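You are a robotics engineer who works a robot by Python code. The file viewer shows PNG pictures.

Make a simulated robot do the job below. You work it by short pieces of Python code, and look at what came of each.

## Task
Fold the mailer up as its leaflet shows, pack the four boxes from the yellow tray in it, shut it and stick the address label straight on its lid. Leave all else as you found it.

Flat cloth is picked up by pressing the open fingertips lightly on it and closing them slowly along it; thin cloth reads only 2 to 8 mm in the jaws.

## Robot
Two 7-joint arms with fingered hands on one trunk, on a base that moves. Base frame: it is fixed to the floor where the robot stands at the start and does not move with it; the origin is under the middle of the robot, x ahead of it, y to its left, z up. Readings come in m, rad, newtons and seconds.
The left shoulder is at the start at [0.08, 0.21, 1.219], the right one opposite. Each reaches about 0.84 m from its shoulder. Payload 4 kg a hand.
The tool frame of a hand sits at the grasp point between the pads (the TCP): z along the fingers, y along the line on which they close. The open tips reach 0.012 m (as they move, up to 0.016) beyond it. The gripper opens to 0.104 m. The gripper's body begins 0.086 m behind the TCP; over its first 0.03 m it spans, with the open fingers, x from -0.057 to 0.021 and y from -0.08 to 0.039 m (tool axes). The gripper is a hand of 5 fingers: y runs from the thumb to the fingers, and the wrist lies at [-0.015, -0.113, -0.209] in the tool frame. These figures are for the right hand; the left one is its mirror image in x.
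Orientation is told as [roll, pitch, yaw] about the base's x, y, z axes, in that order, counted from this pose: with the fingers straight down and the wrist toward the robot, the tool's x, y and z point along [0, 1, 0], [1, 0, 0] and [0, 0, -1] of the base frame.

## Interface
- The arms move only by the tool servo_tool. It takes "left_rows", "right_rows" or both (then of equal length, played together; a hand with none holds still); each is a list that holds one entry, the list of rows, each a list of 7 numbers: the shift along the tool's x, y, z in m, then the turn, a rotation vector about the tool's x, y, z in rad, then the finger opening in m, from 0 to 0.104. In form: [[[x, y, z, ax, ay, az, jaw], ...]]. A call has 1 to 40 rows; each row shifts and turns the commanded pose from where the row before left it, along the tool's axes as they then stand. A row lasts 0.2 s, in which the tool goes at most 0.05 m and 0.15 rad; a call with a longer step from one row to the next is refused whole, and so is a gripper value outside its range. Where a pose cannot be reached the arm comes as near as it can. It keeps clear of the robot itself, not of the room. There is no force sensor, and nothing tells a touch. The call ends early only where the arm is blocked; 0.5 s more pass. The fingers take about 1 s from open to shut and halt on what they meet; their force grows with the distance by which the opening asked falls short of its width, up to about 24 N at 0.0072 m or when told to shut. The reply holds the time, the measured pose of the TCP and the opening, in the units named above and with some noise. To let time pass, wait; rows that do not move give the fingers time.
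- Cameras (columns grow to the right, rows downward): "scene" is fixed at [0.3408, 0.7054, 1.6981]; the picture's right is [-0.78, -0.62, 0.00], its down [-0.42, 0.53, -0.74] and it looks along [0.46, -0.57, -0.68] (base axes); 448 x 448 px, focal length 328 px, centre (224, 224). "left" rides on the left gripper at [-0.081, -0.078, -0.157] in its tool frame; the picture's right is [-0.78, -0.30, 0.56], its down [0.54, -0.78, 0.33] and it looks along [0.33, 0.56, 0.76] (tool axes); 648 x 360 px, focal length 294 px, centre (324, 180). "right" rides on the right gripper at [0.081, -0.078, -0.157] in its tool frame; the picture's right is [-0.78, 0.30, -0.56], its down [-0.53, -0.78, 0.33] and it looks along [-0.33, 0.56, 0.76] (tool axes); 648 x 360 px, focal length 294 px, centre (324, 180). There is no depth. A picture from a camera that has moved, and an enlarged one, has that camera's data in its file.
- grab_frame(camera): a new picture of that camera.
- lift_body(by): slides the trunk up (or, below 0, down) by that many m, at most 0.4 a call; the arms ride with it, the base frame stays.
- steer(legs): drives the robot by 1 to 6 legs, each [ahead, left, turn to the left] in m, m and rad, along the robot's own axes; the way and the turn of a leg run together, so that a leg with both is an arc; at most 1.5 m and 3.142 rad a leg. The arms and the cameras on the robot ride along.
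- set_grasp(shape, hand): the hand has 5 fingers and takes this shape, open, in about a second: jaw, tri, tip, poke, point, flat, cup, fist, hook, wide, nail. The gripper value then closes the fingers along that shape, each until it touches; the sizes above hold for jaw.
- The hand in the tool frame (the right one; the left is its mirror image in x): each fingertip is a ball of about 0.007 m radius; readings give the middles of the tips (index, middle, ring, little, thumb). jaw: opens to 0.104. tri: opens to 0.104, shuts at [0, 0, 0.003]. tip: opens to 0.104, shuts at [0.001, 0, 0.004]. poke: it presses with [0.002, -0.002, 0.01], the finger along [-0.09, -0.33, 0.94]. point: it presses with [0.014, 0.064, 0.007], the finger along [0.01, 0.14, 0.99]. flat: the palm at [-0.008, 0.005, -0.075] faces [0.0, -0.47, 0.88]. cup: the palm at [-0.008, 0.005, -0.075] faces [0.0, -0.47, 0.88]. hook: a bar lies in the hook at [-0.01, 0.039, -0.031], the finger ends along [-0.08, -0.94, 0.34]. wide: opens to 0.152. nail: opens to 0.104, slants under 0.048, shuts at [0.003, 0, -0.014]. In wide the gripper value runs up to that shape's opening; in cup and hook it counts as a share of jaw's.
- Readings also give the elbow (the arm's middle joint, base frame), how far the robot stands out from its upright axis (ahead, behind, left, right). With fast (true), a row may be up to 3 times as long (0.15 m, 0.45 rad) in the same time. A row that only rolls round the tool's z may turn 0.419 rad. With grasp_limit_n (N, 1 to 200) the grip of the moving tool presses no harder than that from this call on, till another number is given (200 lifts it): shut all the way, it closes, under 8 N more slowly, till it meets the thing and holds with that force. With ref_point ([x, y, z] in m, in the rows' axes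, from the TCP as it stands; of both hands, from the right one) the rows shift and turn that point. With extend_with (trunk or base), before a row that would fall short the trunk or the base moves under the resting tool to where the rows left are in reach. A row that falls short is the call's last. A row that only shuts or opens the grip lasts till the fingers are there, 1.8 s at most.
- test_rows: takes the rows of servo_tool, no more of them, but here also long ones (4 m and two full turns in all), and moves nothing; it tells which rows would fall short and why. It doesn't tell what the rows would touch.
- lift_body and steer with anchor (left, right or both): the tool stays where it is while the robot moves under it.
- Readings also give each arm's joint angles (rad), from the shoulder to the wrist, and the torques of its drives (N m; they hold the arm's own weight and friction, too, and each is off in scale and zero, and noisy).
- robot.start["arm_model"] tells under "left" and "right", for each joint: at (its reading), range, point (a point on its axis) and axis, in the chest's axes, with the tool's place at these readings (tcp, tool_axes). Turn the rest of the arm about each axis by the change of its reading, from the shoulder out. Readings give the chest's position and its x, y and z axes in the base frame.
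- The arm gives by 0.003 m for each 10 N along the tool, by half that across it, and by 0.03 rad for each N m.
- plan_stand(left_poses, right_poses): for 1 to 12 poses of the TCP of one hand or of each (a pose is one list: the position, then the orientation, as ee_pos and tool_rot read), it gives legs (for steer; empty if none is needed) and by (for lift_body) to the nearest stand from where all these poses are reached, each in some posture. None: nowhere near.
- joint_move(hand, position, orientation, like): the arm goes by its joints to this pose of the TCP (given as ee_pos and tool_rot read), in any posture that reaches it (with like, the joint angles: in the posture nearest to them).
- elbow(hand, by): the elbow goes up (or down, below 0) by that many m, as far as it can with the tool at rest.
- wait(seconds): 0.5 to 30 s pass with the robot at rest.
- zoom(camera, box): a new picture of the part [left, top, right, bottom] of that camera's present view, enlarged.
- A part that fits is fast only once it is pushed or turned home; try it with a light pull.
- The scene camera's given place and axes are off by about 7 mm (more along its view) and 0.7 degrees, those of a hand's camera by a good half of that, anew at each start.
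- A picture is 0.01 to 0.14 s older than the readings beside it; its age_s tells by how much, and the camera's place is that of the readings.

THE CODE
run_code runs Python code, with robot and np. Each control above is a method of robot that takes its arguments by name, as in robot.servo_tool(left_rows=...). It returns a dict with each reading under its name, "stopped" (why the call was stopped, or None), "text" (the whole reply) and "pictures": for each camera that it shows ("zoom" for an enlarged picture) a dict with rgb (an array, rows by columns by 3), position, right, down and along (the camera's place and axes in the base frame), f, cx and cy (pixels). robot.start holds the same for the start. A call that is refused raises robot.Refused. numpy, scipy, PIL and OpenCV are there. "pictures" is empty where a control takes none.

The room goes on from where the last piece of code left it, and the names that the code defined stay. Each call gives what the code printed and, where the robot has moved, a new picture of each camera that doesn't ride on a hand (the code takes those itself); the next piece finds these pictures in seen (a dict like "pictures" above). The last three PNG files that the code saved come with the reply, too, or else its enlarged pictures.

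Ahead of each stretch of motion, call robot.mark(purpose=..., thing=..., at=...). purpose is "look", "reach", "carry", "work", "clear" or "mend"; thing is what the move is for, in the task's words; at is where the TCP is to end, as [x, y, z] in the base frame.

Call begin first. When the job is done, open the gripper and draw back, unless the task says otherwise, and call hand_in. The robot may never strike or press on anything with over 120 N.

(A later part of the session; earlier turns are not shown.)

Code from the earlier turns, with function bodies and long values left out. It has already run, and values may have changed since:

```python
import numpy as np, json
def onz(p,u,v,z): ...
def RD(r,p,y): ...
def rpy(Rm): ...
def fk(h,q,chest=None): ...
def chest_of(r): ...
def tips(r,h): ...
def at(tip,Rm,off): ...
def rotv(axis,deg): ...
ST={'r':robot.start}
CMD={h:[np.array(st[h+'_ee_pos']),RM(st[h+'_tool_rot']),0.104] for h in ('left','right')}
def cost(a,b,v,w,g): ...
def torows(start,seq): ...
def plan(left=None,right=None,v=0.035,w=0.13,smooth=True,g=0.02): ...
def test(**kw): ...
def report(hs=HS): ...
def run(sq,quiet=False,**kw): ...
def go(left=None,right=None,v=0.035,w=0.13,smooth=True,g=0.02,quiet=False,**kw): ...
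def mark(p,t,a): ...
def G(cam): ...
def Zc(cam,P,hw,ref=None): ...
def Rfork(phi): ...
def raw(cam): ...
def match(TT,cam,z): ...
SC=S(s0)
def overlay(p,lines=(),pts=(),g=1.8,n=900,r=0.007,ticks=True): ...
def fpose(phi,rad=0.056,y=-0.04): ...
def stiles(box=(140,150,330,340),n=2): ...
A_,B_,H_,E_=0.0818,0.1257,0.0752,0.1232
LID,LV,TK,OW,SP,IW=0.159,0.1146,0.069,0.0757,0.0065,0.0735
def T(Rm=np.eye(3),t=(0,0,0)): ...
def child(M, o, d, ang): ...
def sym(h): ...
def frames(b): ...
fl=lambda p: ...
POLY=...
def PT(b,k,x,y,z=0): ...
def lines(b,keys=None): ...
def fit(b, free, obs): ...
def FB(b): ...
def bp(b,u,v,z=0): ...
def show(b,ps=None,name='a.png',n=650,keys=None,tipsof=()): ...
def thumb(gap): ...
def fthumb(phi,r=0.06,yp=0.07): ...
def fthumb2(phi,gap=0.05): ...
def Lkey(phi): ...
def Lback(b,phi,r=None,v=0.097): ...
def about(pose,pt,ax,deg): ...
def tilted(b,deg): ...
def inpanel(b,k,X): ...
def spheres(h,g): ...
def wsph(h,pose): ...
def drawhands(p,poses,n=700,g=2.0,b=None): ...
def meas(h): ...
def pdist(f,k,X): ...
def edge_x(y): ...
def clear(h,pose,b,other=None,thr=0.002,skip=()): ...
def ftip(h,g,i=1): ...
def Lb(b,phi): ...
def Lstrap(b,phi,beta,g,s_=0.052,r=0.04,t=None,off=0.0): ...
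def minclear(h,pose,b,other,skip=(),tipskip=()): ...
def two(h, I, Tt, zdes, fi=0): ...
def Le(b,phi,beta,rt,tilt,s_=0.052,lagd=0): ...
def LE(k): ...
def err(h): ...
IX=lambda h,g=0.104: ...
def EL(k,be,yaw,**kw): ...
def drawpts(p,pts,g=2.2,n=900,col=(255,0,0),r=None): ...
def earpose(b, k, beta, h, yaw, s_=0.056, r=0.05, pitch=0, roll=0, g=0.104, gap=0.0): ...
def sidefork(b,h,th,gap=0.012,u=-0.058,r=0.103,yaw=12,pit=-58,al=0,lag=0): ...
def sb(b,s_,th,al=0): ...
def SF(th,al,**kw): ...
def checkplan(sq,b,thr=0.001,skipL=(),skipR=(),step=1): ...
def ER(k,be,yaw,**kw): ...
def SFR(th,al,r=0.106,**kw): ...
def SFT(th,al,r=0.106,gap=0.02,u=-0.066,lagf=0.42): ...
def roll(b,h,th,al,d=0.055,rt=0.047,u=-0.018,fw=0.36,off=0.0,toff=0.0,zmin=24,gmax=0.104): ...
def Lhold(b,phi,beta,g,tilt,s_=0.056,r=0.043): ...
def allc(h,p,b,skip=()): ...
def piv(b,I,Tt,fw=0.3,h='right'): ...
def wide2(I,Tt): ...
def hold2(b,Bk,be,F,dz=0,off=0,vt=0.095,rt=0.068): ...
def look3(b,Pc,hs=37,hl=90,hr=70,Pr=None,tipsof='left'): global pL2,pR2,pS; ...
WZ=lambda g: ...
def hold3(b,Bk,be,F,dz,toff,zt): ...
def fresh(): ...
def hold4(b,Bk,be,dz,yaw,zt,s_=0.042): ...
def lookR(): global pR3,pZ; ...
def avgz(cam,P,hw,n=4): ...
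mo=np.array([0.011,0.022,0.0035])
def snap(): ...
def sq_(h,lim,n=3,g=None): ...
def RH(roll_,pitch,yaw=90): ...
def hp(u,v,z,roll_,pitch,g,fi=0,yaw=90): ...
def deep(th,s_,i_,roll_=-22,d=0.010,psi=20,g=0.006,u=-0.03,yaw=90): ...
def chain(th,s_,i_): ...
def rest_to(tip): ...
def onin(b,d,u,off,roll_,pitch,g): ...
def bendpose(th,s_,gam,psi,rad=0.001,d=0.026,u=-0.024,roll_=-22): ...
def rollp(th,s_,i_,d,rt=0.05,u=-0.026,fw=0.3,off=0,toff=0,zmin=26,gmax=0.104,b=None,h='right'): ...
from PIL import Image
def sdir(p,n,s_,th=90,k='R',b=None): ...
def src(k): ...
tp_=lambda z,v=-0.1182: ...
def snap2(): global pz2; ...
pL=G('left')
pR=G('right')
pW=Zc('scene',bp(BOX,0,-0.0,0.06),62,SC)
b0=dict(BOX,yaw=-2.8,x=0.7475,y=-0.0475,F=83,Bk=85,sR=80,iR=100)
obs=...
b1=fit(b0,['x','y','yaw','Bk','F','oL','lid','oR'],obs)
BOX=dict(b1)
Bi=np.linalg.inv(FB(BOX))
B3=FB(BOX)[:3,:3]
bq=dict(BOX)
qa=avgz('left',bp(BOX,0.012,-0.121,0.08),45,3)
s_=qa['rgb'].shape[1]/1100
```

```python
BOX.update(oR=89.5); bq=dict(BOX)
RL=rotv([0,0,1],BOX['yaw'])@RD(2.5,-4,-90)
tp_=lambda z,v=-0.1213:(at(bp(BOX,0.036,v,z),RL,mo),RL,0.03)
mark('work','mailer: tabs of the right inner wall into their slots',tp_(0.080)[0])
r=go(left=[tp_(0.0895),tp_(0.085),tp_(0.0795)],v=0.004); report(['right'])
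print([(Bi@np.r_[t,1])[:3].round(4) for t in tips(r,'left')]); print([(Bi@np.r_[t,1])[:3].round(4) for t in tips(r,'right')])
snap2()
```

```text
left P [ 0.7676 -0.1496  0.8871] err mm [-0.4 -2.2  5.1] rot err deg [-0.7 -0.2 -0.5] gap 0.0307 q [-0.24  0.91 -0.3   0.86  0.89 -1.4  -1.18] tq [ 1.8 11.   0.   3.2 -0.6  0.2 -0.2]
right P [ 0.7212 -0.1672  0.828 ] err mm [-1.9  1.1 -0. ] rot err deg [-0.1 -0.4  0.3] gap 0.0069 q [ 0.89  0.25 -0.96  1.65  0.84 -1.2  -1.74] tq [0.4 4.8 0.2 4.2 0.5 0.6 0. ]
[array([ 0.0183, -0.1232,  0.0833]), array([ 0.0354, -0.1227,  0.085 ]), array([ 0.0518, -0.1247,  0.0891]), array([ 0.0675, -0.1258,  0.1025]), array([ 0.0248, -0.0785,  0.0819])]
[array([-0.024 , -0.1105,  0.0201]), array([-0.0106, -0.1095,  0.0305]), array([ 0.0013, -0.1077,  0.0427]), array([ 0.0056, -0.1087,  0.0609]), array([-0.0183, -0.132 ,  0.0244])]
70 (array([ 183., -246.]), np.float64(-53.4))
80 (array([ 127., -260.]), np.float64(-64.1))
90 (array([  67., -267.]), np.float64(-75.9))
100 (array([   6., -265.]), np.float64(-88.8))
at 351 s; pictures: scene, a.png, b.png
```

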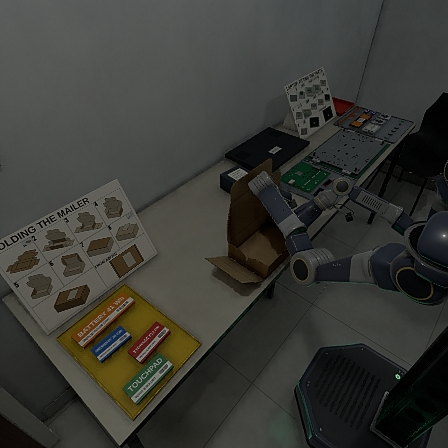

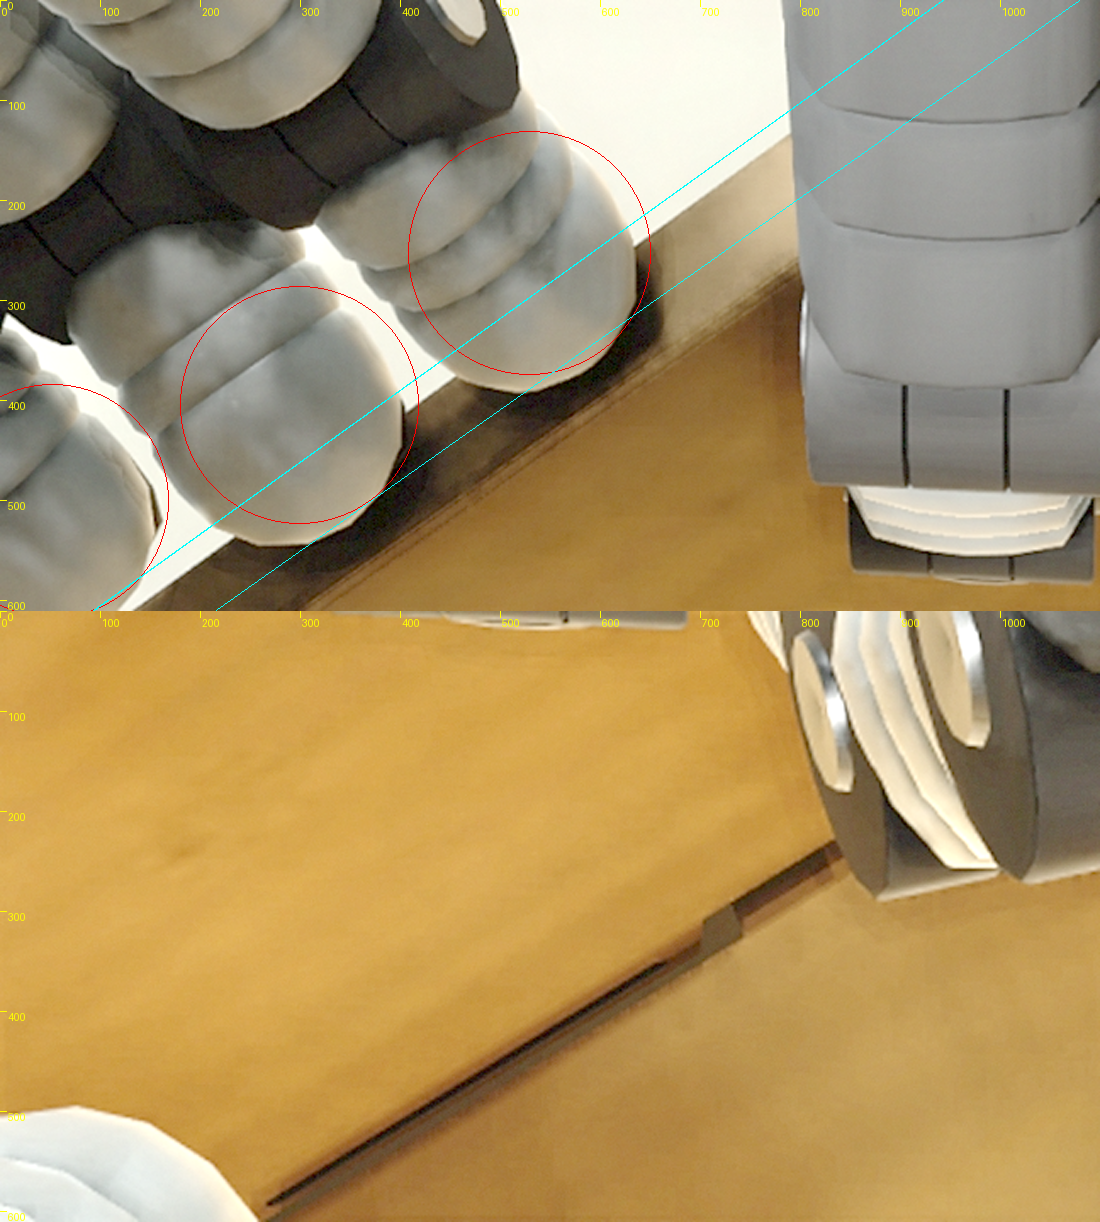

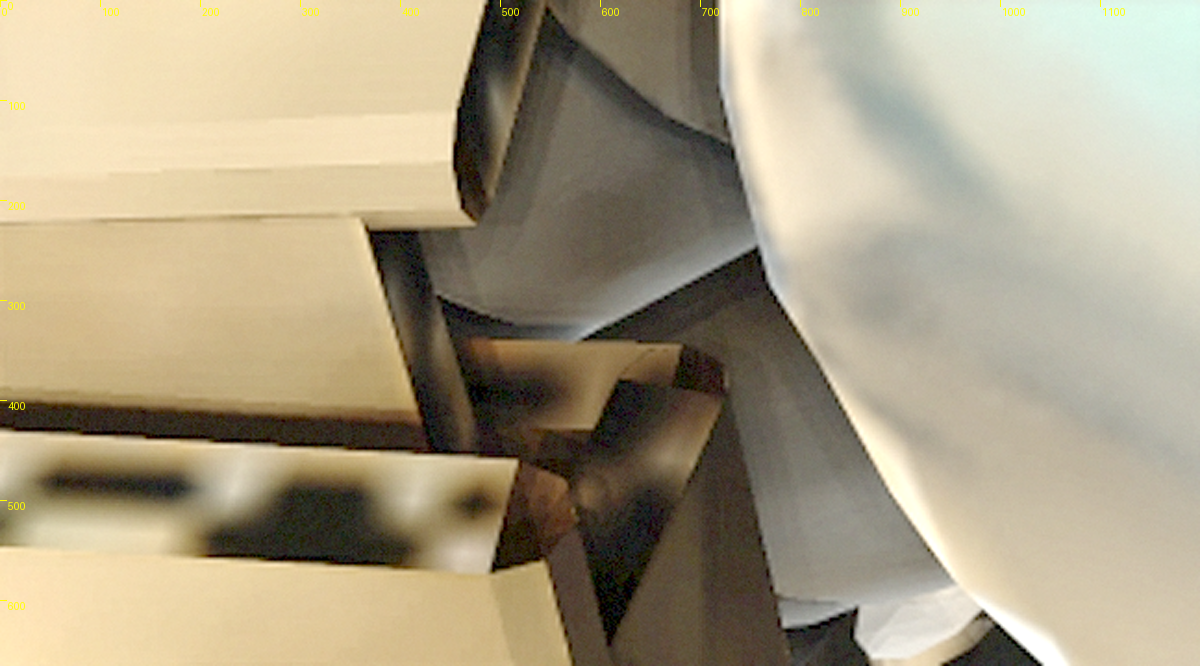

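```python
mark('work','mailer: tabs of the right inner wall into their slots',tp_(0.071)[0])
r=go(left=[tp_(0.0865,-0.1208),tp_(0.0865,-0.1198),tp_(0.083,-0.1195),tp_(0.077,-0.1183)],v=0.003,smooth=False); report(['right'])
print([(Bi@np.r_[t,1])[:3].round(4) for t in tips(r,'left')]); print([(Bi@np.r_[t,1])[:3].round(4) for t in tips(r,'right')])
snap2()
```

```text
left P [ 0.7694 -0.1476  0.8887] err mm [ 1.2 -3.2  9.2] rot err deg [-1.2 -0.1 -0.3] gap 0.0312 q [-0.23  0.91 -0.3   0.85  0.9  -1.4  -1.18] tq [ 2.9  7.7 -0.8  1.4 -1.8 -0.1 -0.4]
right P [ 0.7211 -0.1671  0.828 ] err mm [-2.   1.2 -0. ] rot err deg [-0.1 -0.4  0.3] gap 0.0069 q [ 0.89  0.25 -0.96  1.65  0.85 -1.2  -1.74] tq [0.2 5.2 0.4 4.  0.6 0.6 0.1]
[array([ 0.0201, -0.1211,  0.0851]), array([ 0.037 , -0.1223,  0.0857]), array([ 0.0536, -0.1225,  0.0909]), array([ 0.0693, -0.1234,  0.1043]), array([ 0.0264, -0.0765,  0.0833])]
[array([-0.0241, -0.1104,  0.0201]), array([-0.0107, -0.1094,  0.0305]), array([ 0.0012, -0.1076,  0.0427]), array([ 0.0055, -0.1086,  0.0609]), array([-0.0186, -0.1329,  0.0248])]
70 (array([ 184., -247.]), np.float64(-53.2))
80 (array([ 128., -261.]), np.float64(-63.9))
90 (array([  68., -267.]), np.float64(-75.8))
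100 (array([   6., -265.]), np.float64(-88.7))
at 353 s; pictures: scene, a.png, b.png
```

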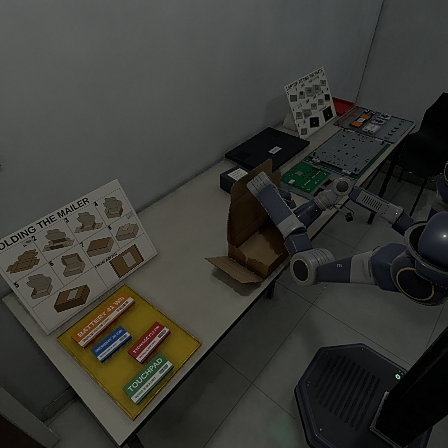

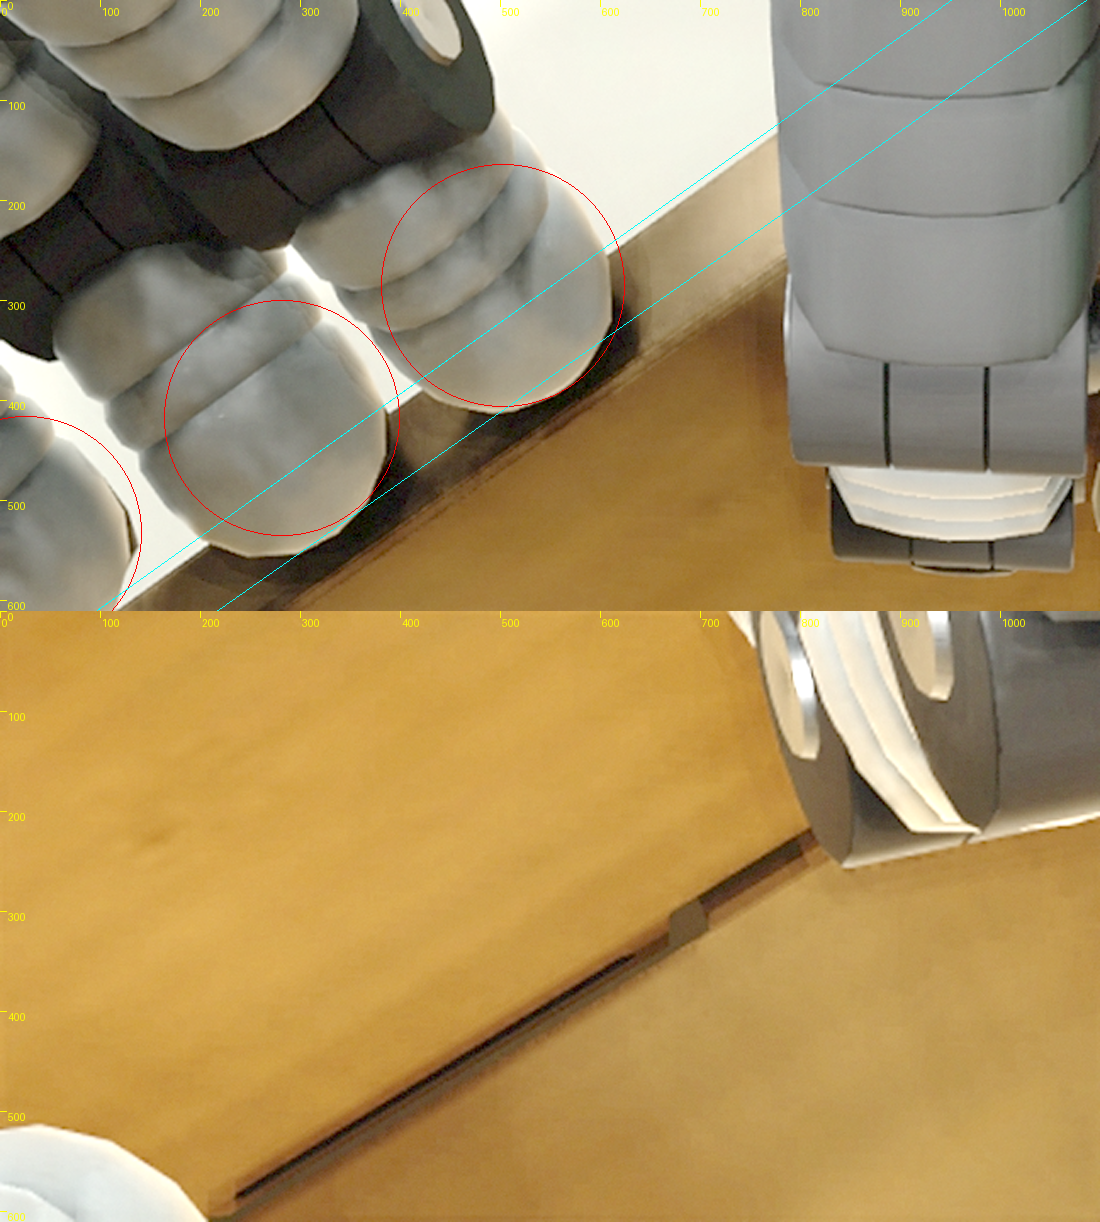

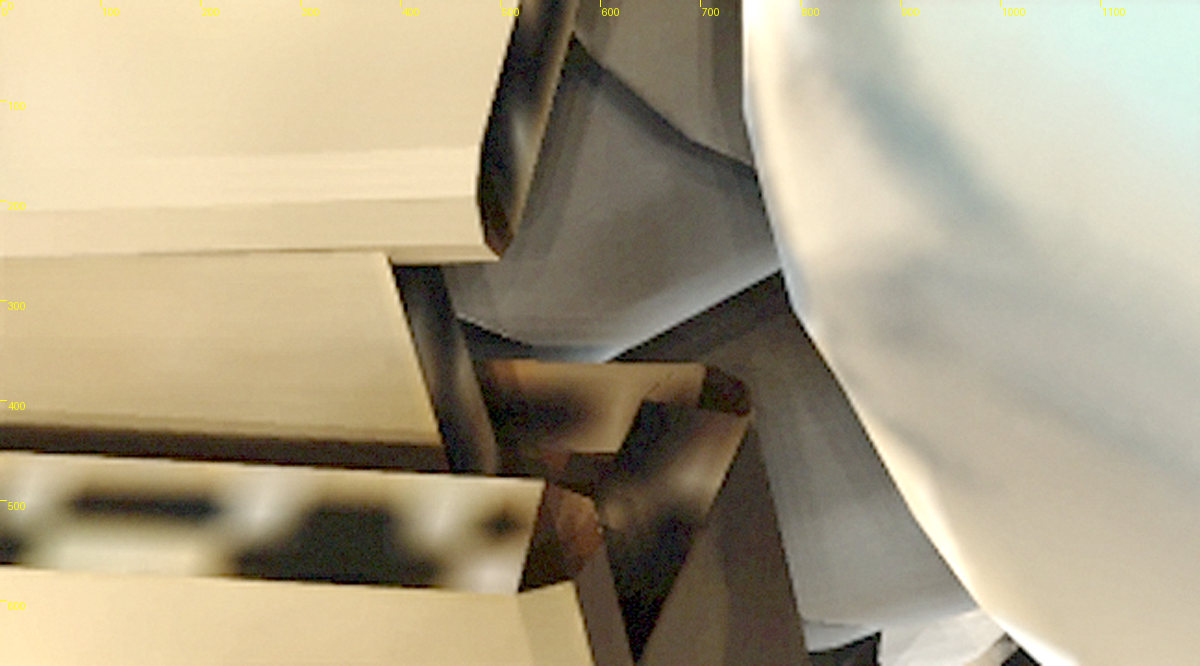

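```python
r=ST['r']; print([k for k in r.keys()])
def force(h,r,tq0,pt=None):
    ch=chest_of(r); q=np.array(r[h+'_joint angles']); P0,R0=fk(h,q,ch)[:2]; off=np.zeros(3) if pt is None else R0.T@(pt-P0); J=[]
    for j in range(7):
        d=q.copy(); d[j]+=1e-4; P1,R1=fk(h,d,ch)[:2]; J.append((P1+R1@off-P0-R0@off)/1e-4)
    J=np.array(J); tk=[k for k in r if k.startswith(h) and 'torq' in k][0]
    dt=np.array(r[tk])-np.array(tq0); F,res=np.linalg.lstsq(J,-dt,rcond=None)[:2]; return F.round(1),res
print(force('left',r,[1.1,13.9,1.0,5.9,0.6,0.5,-0.1],np.mean(tips(r,'left')[:2],0)))
```

```text
['stopped', 'text', 'clock', 'left_ee_pos', 'left_tool_rot', 'left_finger_gap', 'left_shape', 'left_fingertips', 'left_joint angles', 'left_joint torques', 'left_elbow', 'right_ee_pos', 'right_tool_rot', 'right_finger_gap', 'right_shape', 'right_fingertips', 'right_joint angles', 'right_joint torques', 'right_elbow', "left joints allow a turn about the tool's z of", 'trunk travel left (down, up)', 'robot x, y, heading', 'stands out', 'chest position', 'chest axes', 'pictures']
(array([-2. , -2.5, 12.5]), array([0.043]))
at 353 s; pictures: none, as the robot has not moved
```

```python
TQ0=[1.1,13.9,1.0,5.9,0.6,0.5,-0.1]
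def tp2(k):
    P,Rm,g=tp_(0.0855-0.0088*k,-0.1222+0.0040*k); return P+np.array([-0.0005*k,0,0]),Rm,g
mark('work','mailer: tabs of the right inner wall into their slots',tp2(2)[0])
r=go(left=[tp2(2.0)],v=0.003); report(['right'])
print(force('left',r,TQ0,np.mean(tips(r,'left')[:2],0)))
print([(Bi@np.r_[t,1])[:3].round(4) for t in tips(r,'left')]); print([(Bi@np.r_[t,1])[:3].round(4) for t in tips(r,'right')])
snap2()
```

```text
left P [ 0.7678 -0.144   0.888 ] err mm [ 0.4 -3.7 17.6] rot err deg [-2.3 -0.3 -0.4] gap 0.0323 q [-0.22  0.9  -0.29  0.86  0.91 -1.39 -1.2 ] tq [ 3.2  1.  -3.1 -2.9 -4.  -0.7 -0.6]
right P [ 0.7209 -0.167   0.8281] err mm [-2.2  1.3  0.1] rot err deg [-0.1 -0.4  0.3] gap 0.0068 q [ 0.88  0.26 -0.96  1.65  0.85 -1.2  -1.74] tq [0.3 4.7 0.5 4.4 0.5 0.5 0.1]
(array([-2.8, -2.6, 25.7]), array([0.1177]))
[array([ 0.0177, -0.1191,  0.0847]), array([ 0.0348, -0.1181,  0.0864]), array([ 0.0518, -0.119 ,  0.0907]), array([ 0.0674, -0.1196,  0.1041]), array([ 0.0247, -0.073 ,  0.0822])]
[array([-0.0243, -0.1103,  0.0202]), array([-0.0109, -0.1093,  0.0307]), array([ 0.001 , -0.1075,  0.0428]), array([ 0.0052, -0.1085,  0.061 ]), array([-0.0187, -0.132 ,  0.0248])]
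70 (array([ 184., -247.]), np.float64(-53.2))
80 (array([ 128., -261.]), np.float64(-63.9))
90 (array([  68., -267.]), np.float64(-75.8))
100 (array([   6., -265.]), np.float64(-88.7))
at 355 s; pictures: scene, a.png, b.png
```

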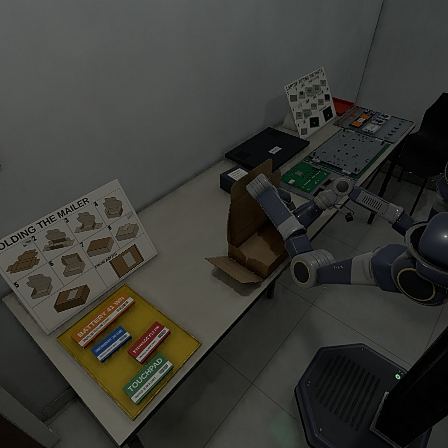

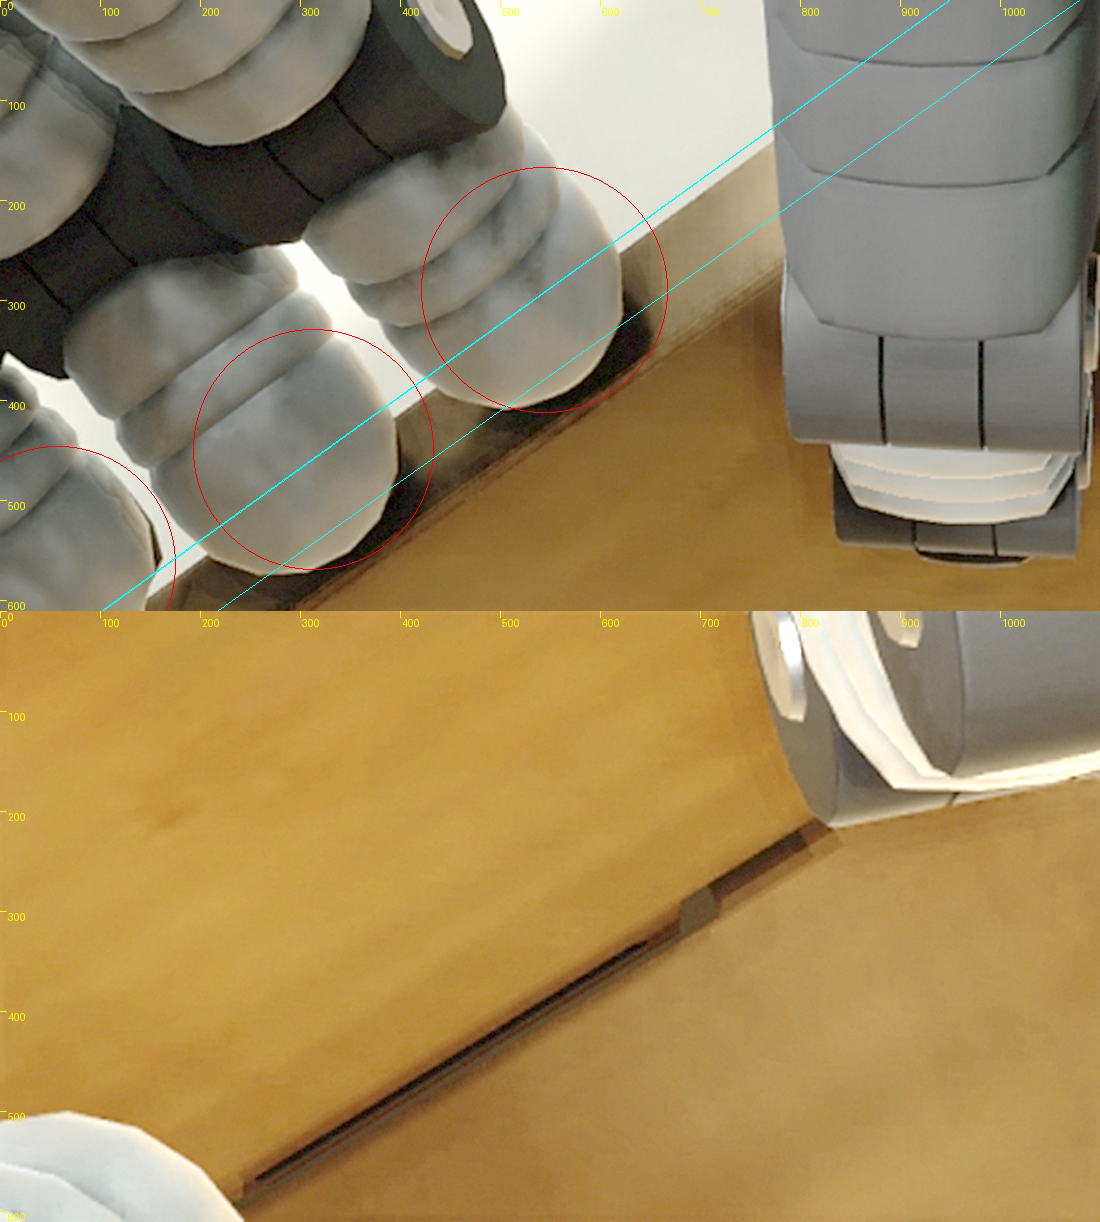

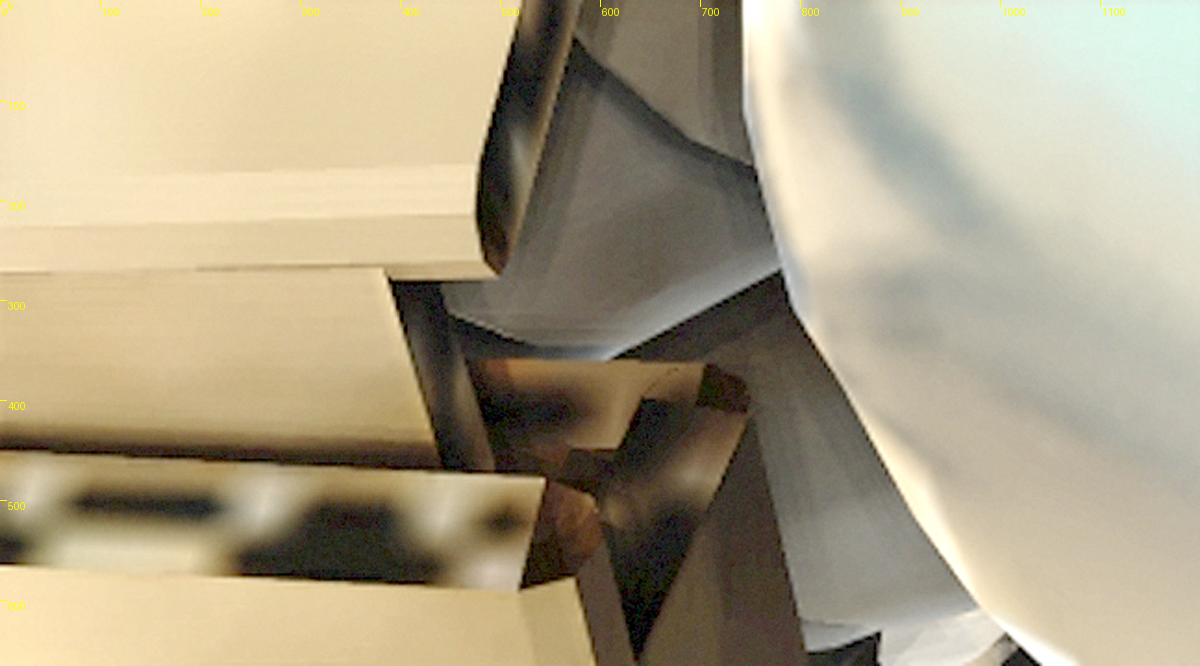

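```python
mr=(meas('right')[0],meas('right')[1],0.006)
for F in (84.5,90): print(F,clear('right',mr,dict(BOX,F=F),None,thr=0.025,skip=('oR','iR','sR','eFR','eBR','base')))
print(POLY['F']); print(POLY['eFR'])
Rf=rotv([0,0,1],BOX['yaw'])@RD(0,-4,-90)
io=np.array([-0.006,0.022,0.0035])
def fw(F,du,dz,v=-0.015):
    p=PT(dict(BOX,F=F),'F',H_,0); q=(Bi@np.r_[p,1])[:3]
    return at(bp(BOX,q[0]+du,v,q[2]+dz),Rf,io),Rf,0.03
for p in (fw(84.5,-0.003,0.02),fw(84.5,-0.003,0.006),fw(90,-0.003,0.006)):
    print(p[0].round(3),clear('left',p,BOX,mr,thr=0.012),[(Bi@np.r_[p[0]+p[1]@ftip('left',0.03,k),1])[:3].round(4) for k in (0,1,4)])
pR=G('right'); Image.fromarray(overlay(pR,lines(BOX,['F']),[],n=1296,g=1.8)).save('a.png')
```

```text
84.5 table:itip 15, F:imcp 3
90 table:itip 15, F:imcp -2
[(0, 0.1232), (0.0752, 0.1232), (0.0752, 0.01), (0.068, 0.008), (0.0645, 0), (0.068, -0.008), (0.0752, -0.01), (0.0752, -0.1232), (0, -0.1232)]
[(0, -0.003), (0.073, -0.003), (0.0772, -0.007), (0.0772, -0.057), (0.052, -0.0695), (0, -0.073)]
[ 0.662 -0.036  0.898] F:ttip 9 [array([-0.092 , -0.015 ,  0.0949]), array([-0.075 , -0.015 ,  0.0944]), array([-0.086 ,  0.0309,  0.0921])]
[ 0.662 -0.036  0.884] F:ttip -5 [array([-0.092 , -0.015 ,  0.0809]), array([-0.075 , -0.015 ,  0.0804]), array([-0.086 ,  0.0309,  0.0781])]
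[ 0.669 -0.036  0.884] F:itip -1 [array([-0.0848, -0.015 ,  0.0812]), array([-0.0678, -0.015 ,  0.0807]), array([-0.0788,  0.0309,  0.0785])]
at 355 s; pictures: a.png
```

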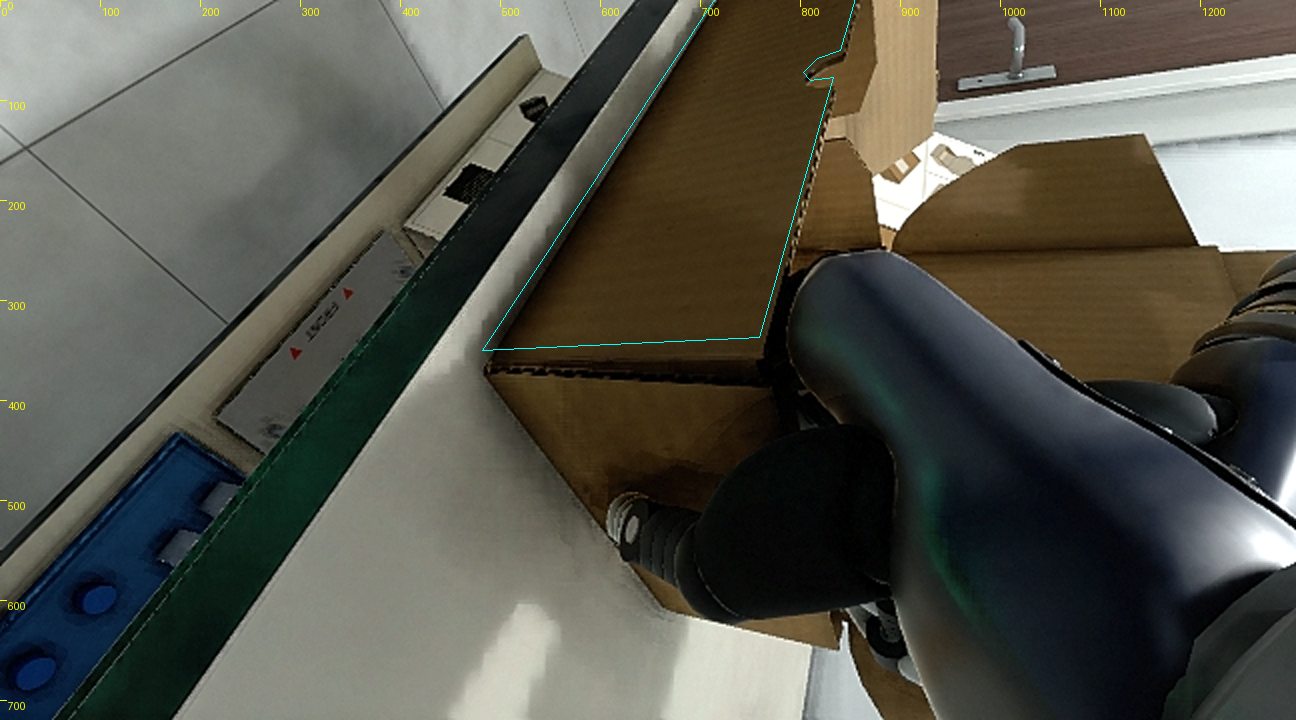

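```python
ml=(meas('left')[0],meas('left')[1],0.03)
It=tips(ST['r'],'right')[0]
cands={}
for ro,du,dz in ((0,0,0),(0,0,0.012),(0,0.003,0.008),(3,0,0.008),(6,0,0),(3,0,0.012),(0,0,0.016)):
    Rn=RH(-35+ro,0); Rn=rotv([0,0,1],3.0)@Rn if False else rotv(B3[:,1],ro)@CMD['right'][1]
    Pn=It+rotv(B3[:,1],ro)@(CMD['right'][0]-It)+B3@np.array([du,0,dz])
    cands[(ro,du,dz)]=(Pn,Rn,0.0)
    print(ro,du,dz,np.degrees(rpy(Rn)).round(0),clear('right',(Pn+err('right'),Rn,0.006),dict(BOX,F=90.5),ml,thr=0.025,skip=('oR','iR','sR','eFR','eBR','base')))
```

```text
0 0 0 [-35.   0.  90.] table:itip 15, F:imcp -1, HAND:ltip -1
0 0 0.012 [-35.   0.  90.] F:iprox 9, HAND:ltip -10
0 0.003 0.008 [-35.   0.  90.] table:itip 23, F:imcp 7, HAND:ltip -9
3 0 0.008 [-32.  -0.  90.] table:itip 22, F:imcp 9, HAND:ltip -7
6 0 0 [-29.  -0.  90.] table:itip 14, F:imcp 6, HAND:ldip 0
3 0 0.012 [-32.  -0.  90.] F:iprox 12, HAND:ltip -11
0 0 0.016 [-35.   0.  90.] F:iprox 11, HAND:ltip -13
at 355 s; pictures: none, as the robot has not moved
```

```python
Rn=rotv(B3[:,1],6.5)@CMD['right'][1]; Pn=It+rotv(B3[:,1],6.5)@(CMD['right'][0]-It)+B3@np.array([0.001,0,0.004])
print(clear('right',(Pn+err('right'),Rn,0.006),dict(BOX,F=90.5),ml,thr=0.025,skip=('oR','iR','sR','eFR','eBR','base')))
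mark('mend','mailer: front wall held open by the knuckle',Pn)
r=go(right=[(Pn,Rn,0.0)],v=0.004,w=0.04); report(['left'])
print(force('left',r,TQ0,np.mean(tips(r,'left')[:2],0)))
print([(Bi@np.r_[t,1])[:3].round(4) for t in tips(r,'left')]); print([(Bi@np.r_[t,1])[:3].round(4) for t in tips(r,'right')])
snap2()
```

```text
table:itip 18, F:imcp 11, HAND:ltip -3
right P [ 0.7223 -0.1663  0.831 ] err mm [-2.5  2.  -0.4] rot err deg [ 0.  -0.3  0.1] gap 0.0066 q [ 0.81  0.37 -0.95  1.59  0.9  -1.26 -1.6 ] tq [ 0.3  8.2  1.6  4.6  0.6  1.7 -0.1]
left P [ 0.7695 -0.1445  0.888 ] err mm [ 2.1 -4.2 17.6] rot err deg [-2.4 -0.3 -0.1] gap 0.0307 q [-0.22  0.9  -0.29  0.86  0.91 -1.39 -1.2 ] tq [ 2.8  0.8 -3.4 -3.6 -4.1 -1.  -0.6]
(array([-2.7, -2. , 26.5]), array([0.6681]))
[array([ 0.0196, -0.1195,  0.0848]), array([ 0.0366, -0.1185,  0.0865]), array([ 0.0536, -0.1193,  0.0908]), array([ 0.0692, -0.1198,  0.1043]), array([ 0.0263, -0.0735,  0.0821])]
[array([-0.0237, -0.1095,  0.0235]), array([-0.0091, -0.1085,  0.0323]), array([ 0.0041, -0.1068,  0.0431]), array([ 0.0104, -0.1079,  0.0606]), array([-0.0176, -0.1313,  0.0274])]
70 (array([ 193., -251.]), np.float64(-52.4))
80 (array([ 141., -258.]), np.float64(-61.3))
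90 (array([  86., -258.]), np.float64(-71.6))
100 (array([  29., -251.]), np.float64(-83.4))
at 357 s; pictures: scene, a.png, b.png
```

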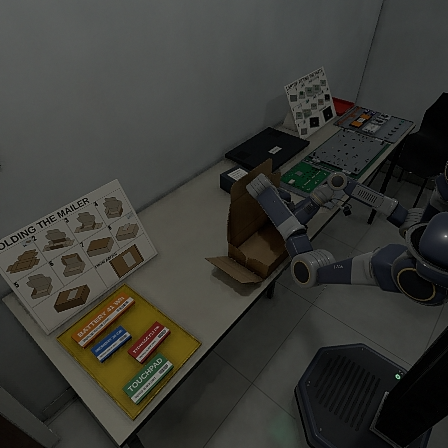

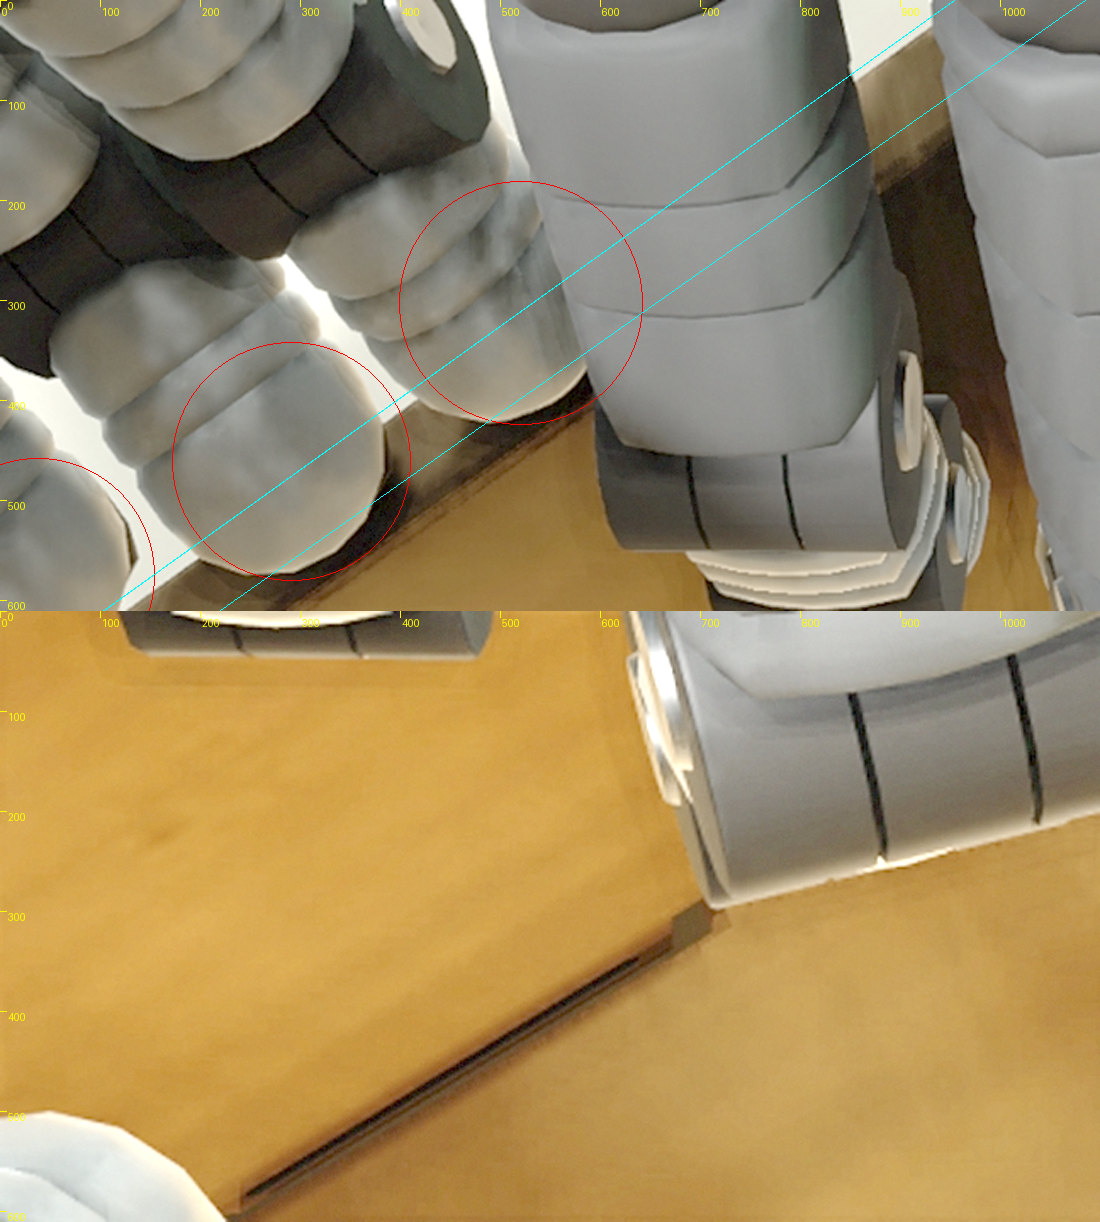

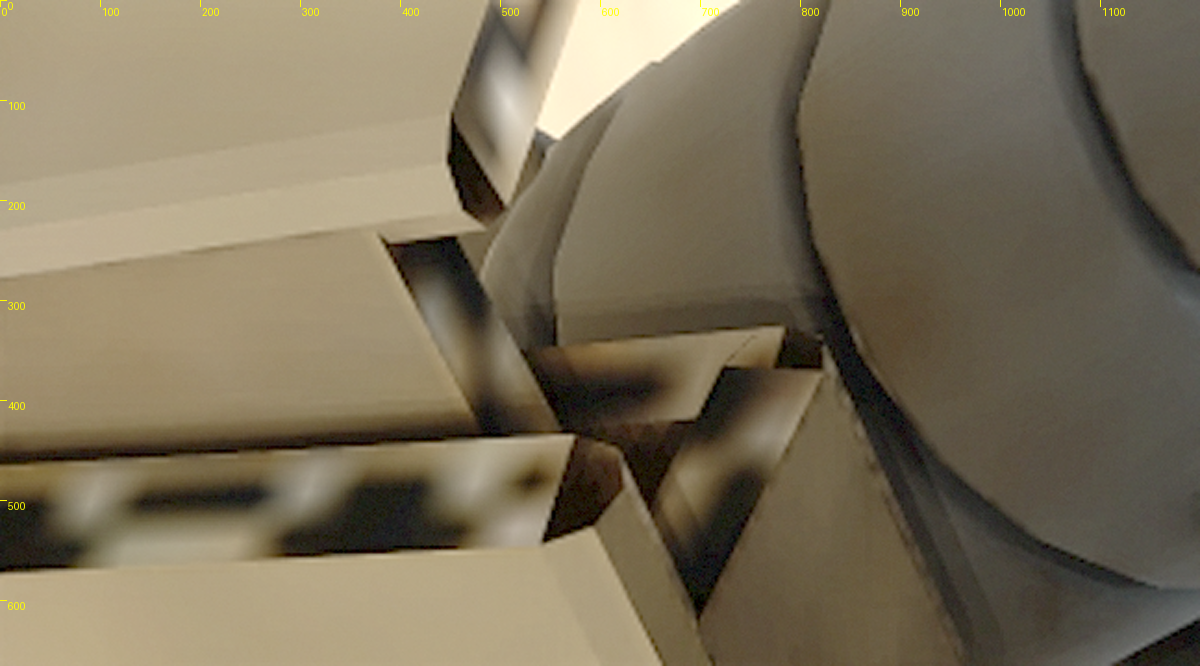

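```python
Rf=rotv([0,0,1],BOX['yaw'])@RD(0,0,-82)
def fw(F,du,dz,v=-0.018):
    p=PT(dict(BOX,F=F),'F',H_,0); q=(Bi@np.r_[p,1])[:3]
    return at(bp(BOX,q[0]+du,v,q[2]+dz),Rf,io),Rf,0.03
mr=(meas('right')[0],meas('right')[1],0.006)
Wl=(bp(BOX,0.02,-0.045,0.112),RL,0.03); Wn=(bp(BOX,-0.05,0.012,0.108),Rf,0.03)
path=[tp_(0.084,-0.1203),tp_(0.10,-0.118),Wl,Wn,fw(84.8,-0.0035,0.018),fw(84.8,-0.0035,0.010)]
sq=plan(left=path,v=0.025,w=0.12)
bad=checkplan(sq,BOX,thr=0.002)
print(robot.test_rows(left_rows=[torows(CMD['left'],sq['left'])])['text'])
```

```text
12 rows 0 l eBR:mtip 0, oR:itip -1, sR:itip -8, iR:itip -8, HAND:itip -9 | 2 l HAND:itip 1 | 3 l HAND:itip -3
every row is in reach
left fingertips at the last pose, as now bent (base frame): [[0.655, -0.061, 0.885], [0.672, -0.058, 0.885], [0.688, -0.058, 0.889], [0.704, -0.058, 0.901], [0.657, -0.014, 0.886]]
at 357 s; pictures: scene
```

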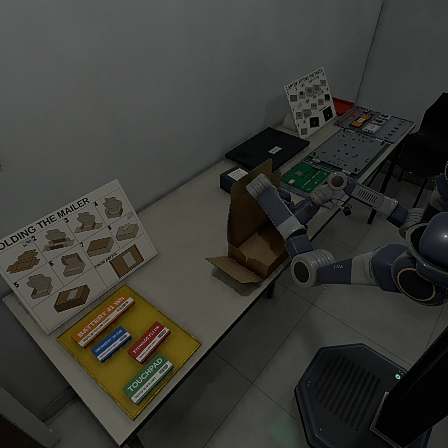

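```python
mark('mend','mailer: front wall',path[-1][0])
r=run(sq); report(['right'])
print([(Bi@np.r_[t,1])[:3].round(4) for t in tips(r,'left')])
qa=avgz('left',bp(BOX,-0.089,0.0,0.078),100,1); qc=Zc('right',bp(BOX,-0.089,-0.05,0.078),110)
Image.fromarray(np.vstack([overlay(qa,lines(BOX,['F']),tips(r,'left'),n=1100,g=1.0),overlay(qc,lines(BOX,['F']),tips(r,'left'),n=1100,g=2.0)])).save('a.png')
print((Bi@np.r_[qa['position'],1]).round(3),(Bi@np.r_[qc['position'],1]).round(3))
TQ0=list(r['left_joint torques'])
```

```text
left P [ 0.6597 -0.0376  0.8887] err mm [ 0.9  0.9 -0.7] rot err deg [ 0.1 -0.3 -0.3] gap 0.0306 q [ 0.    0.48 -0.32  1.59  0.74 -1.7  -0.94] tq [ 1.4  9.3  0.7  5.4  0.5  0.4 -0.1]
right P [ 0.7248 -0.166   0.8306] err mm [ 0.   2.3 -0.8] rot err deg [-0.  -0.3  0.2] gap 0.0043 q [ 0.81  0.37 -0.94  1.6   0.9  -1.26 -1.6 ] tq [0.6 6.2 0.9 4.6 0.6 0.9 0. ]
[array([-0.0914, -0.0159,  0.0836]), array([-0.0752, -0.0149,  0.0842]), array([-0.058 , -0.0138,  0.0876]), array([-0.0417, -0.0136,  0.1002]), array([-0.0916,  0.0285,  0.0854])]
[-0.183  0.073  0.245  1.   ] [-0.158 -0.201  0.125  1.   ]
at 360 s; pictures: scene, a.png
```

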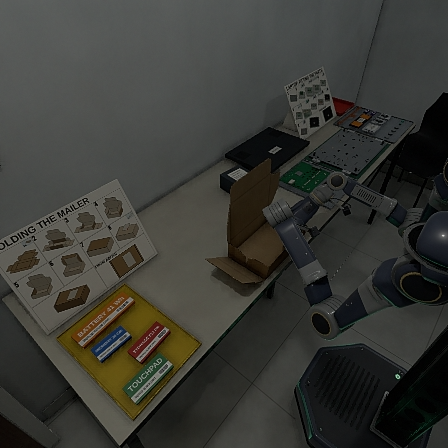

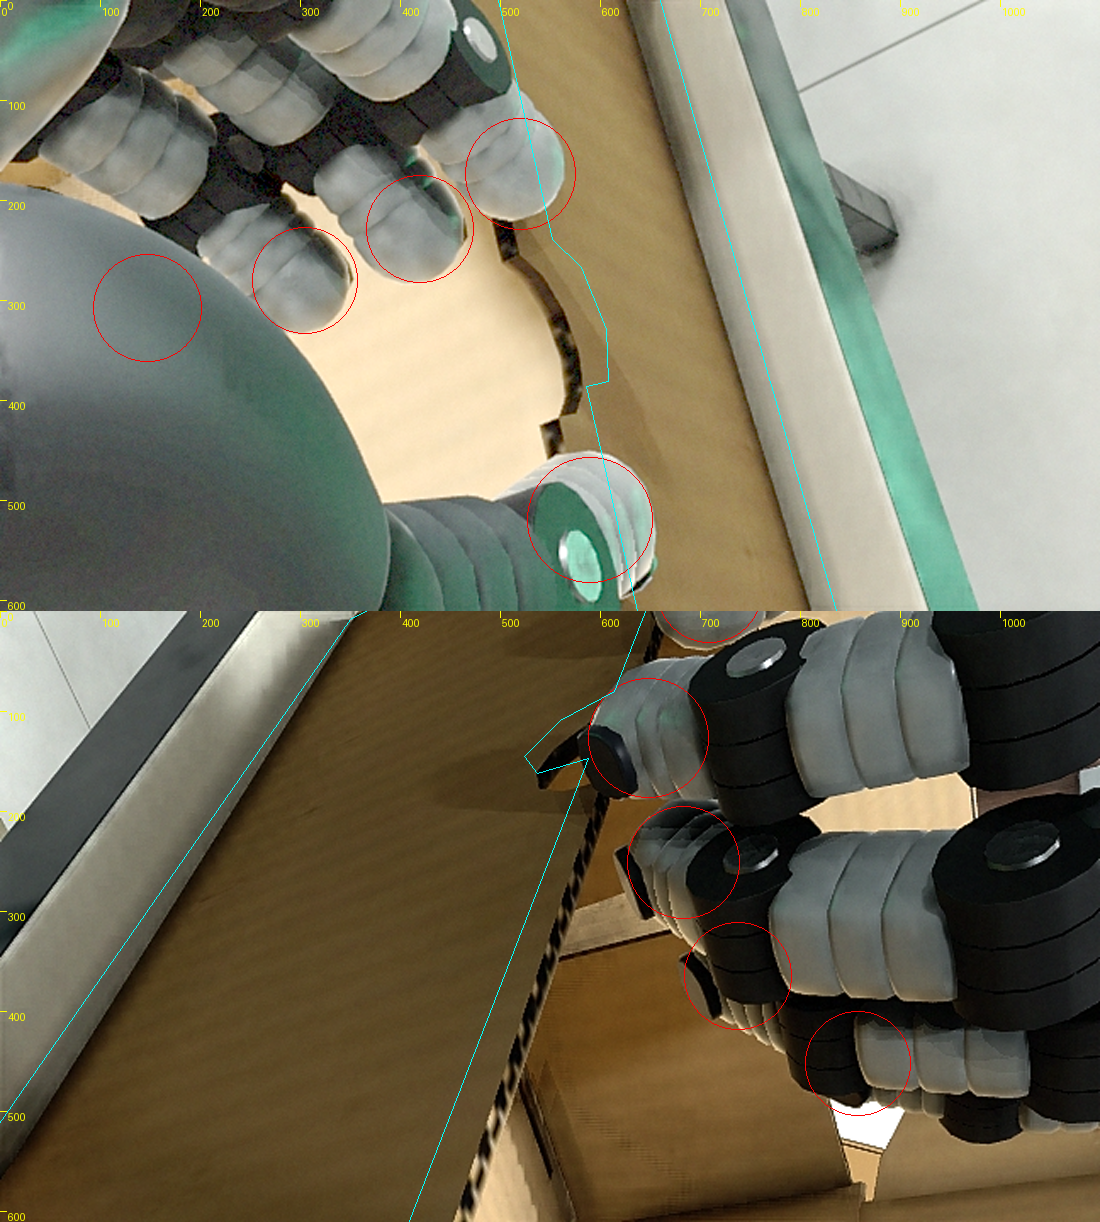

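```python
sa=qa['rgb'].shape[1]/1100; sc=qc['rgb'].shape[1]/1100
for p,s__,pts in ((qa,sa,[(508,258,0.075),(548,424,0.075),(554,455,0.075),(627,0,0.0),(805,608,0.0)]),(qc,sc,[(600,815-611,0.075),(548,965-611,0.075),(465,1215-611,0.075),(0,1178-611,0.0),(352,622-611,0.0)])):
    for u,v,z in pts: print((Bi@np.r_[onz(p,u*s__,v*s__,0.801+z),1])[:3].round(4))
```

```text
[-0.0819 -0.0103  0.075 ]
[-0.0826  0.0127  0.075 ]
[-0.0826  0.0166  0.075 ]
[-0.0751 -0.0855  0.    ]
[-0.0768  0.0294  0.    ]
[-0.0826 -0.0118  0.075 ]
[-0.0822 -0.0475  0.075 ]
[-0.0813 -0.0911  0.075 ]
[-0.0769 -0.0603  0.    ]
[-0.081   0.1239  0.    ]
at 360 s; pictures: none, as the robot has not moved
```

```python
p0=bp(BOX,0.0062,0.001,0); BOX.update(x=float(p0[0]),y=float(p0[1]),yaw=BOX['yaw']+0.9,F=84.7); Bi=np.linalg.inv(FB(BOX)); B3=FB(BOX)[:3,:3]
Rf=rotv([0,0,1],BOX['yaw'])@RD(0,0,-82)
path=[fw(84.7,-0.0044,0.0075,-0.021),fw(84.7,-0.004,0.002,-0.0195),fw(87,-0.003,-0.001,-0.018),fw(91,-0.0025,-0.001,-0.018)]
mark('mend','mailer: front wall',path[-1][0])
r=go(left=path,v=0.003); report(['right'])
print(force('left',r,TQ0,tips(r,'left')[0]))
print([(Bi@np.r_[t,1])[:3].round(4) for t in tips(r,'left')])
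qa=avgz('left',bp(BOX,-0.085,0.0,0.078),100,1); pz2=avgz('right',bp(BOX,-0.078,-0.121,0.076),26,2)
for s_ in (70,80,90,100): print(s_,sdir(pz2,1100,s_))
Image.fromarray(np.vstack([overlay(qa,lines(dict(BOX,F=90),['F']),tips(r,'left'),n=1100,g=1.0),overlay(pz2,[],[],n=1100,g=1.0)])).save('a.png')
```

```text
left P [ 0.6739 -0.0397  0.8887] err mm [-0.2 -0.2 10. ] rot err deg [-0.1 -0.3 -0.3] gap 0.0301 q [-0.    0.52 -0.32  1.53  0.74 -1.67 -0.95] tq [ 1.1  4.8 -0.8  0.  -1.4  0.4 -0.4]
right P [ 0.7238 -0.1665  0.8317] err mm [-1.   1.8  0.3] rot err deg [ 0.1 -0.3  0.2] gap 0.0035 q [ 0.81  0.37 -0.94  1.59  0.9  -1.26 -1.6 ] tq [0.4 6.9 0.8 4.6 0.6 0.2 0.1]
(array([-5.3,  3.8, 18. ]), array([0.6213]))
[array([-0.0825, -0.0186,  0.0838]), array([-0.0671, -0.0161,  0.0843]), array([-0.0499, -0.015 ,  0.0877]), array([-0.0335, -0.0148,  0.1003]), array([-0.084 ,  0.0258,  0.0846])]
70 (array([ 169., -231.]), np.float64(-53.9))
80 (array([ 122., -240.]), np.float64(-63.0))
90 (array([  72., -241.]), np.float64(-73.3))
100 (array([  21., -236.]), np.float64(-84.9))
at 362 s; pictures: scene, a.png
```

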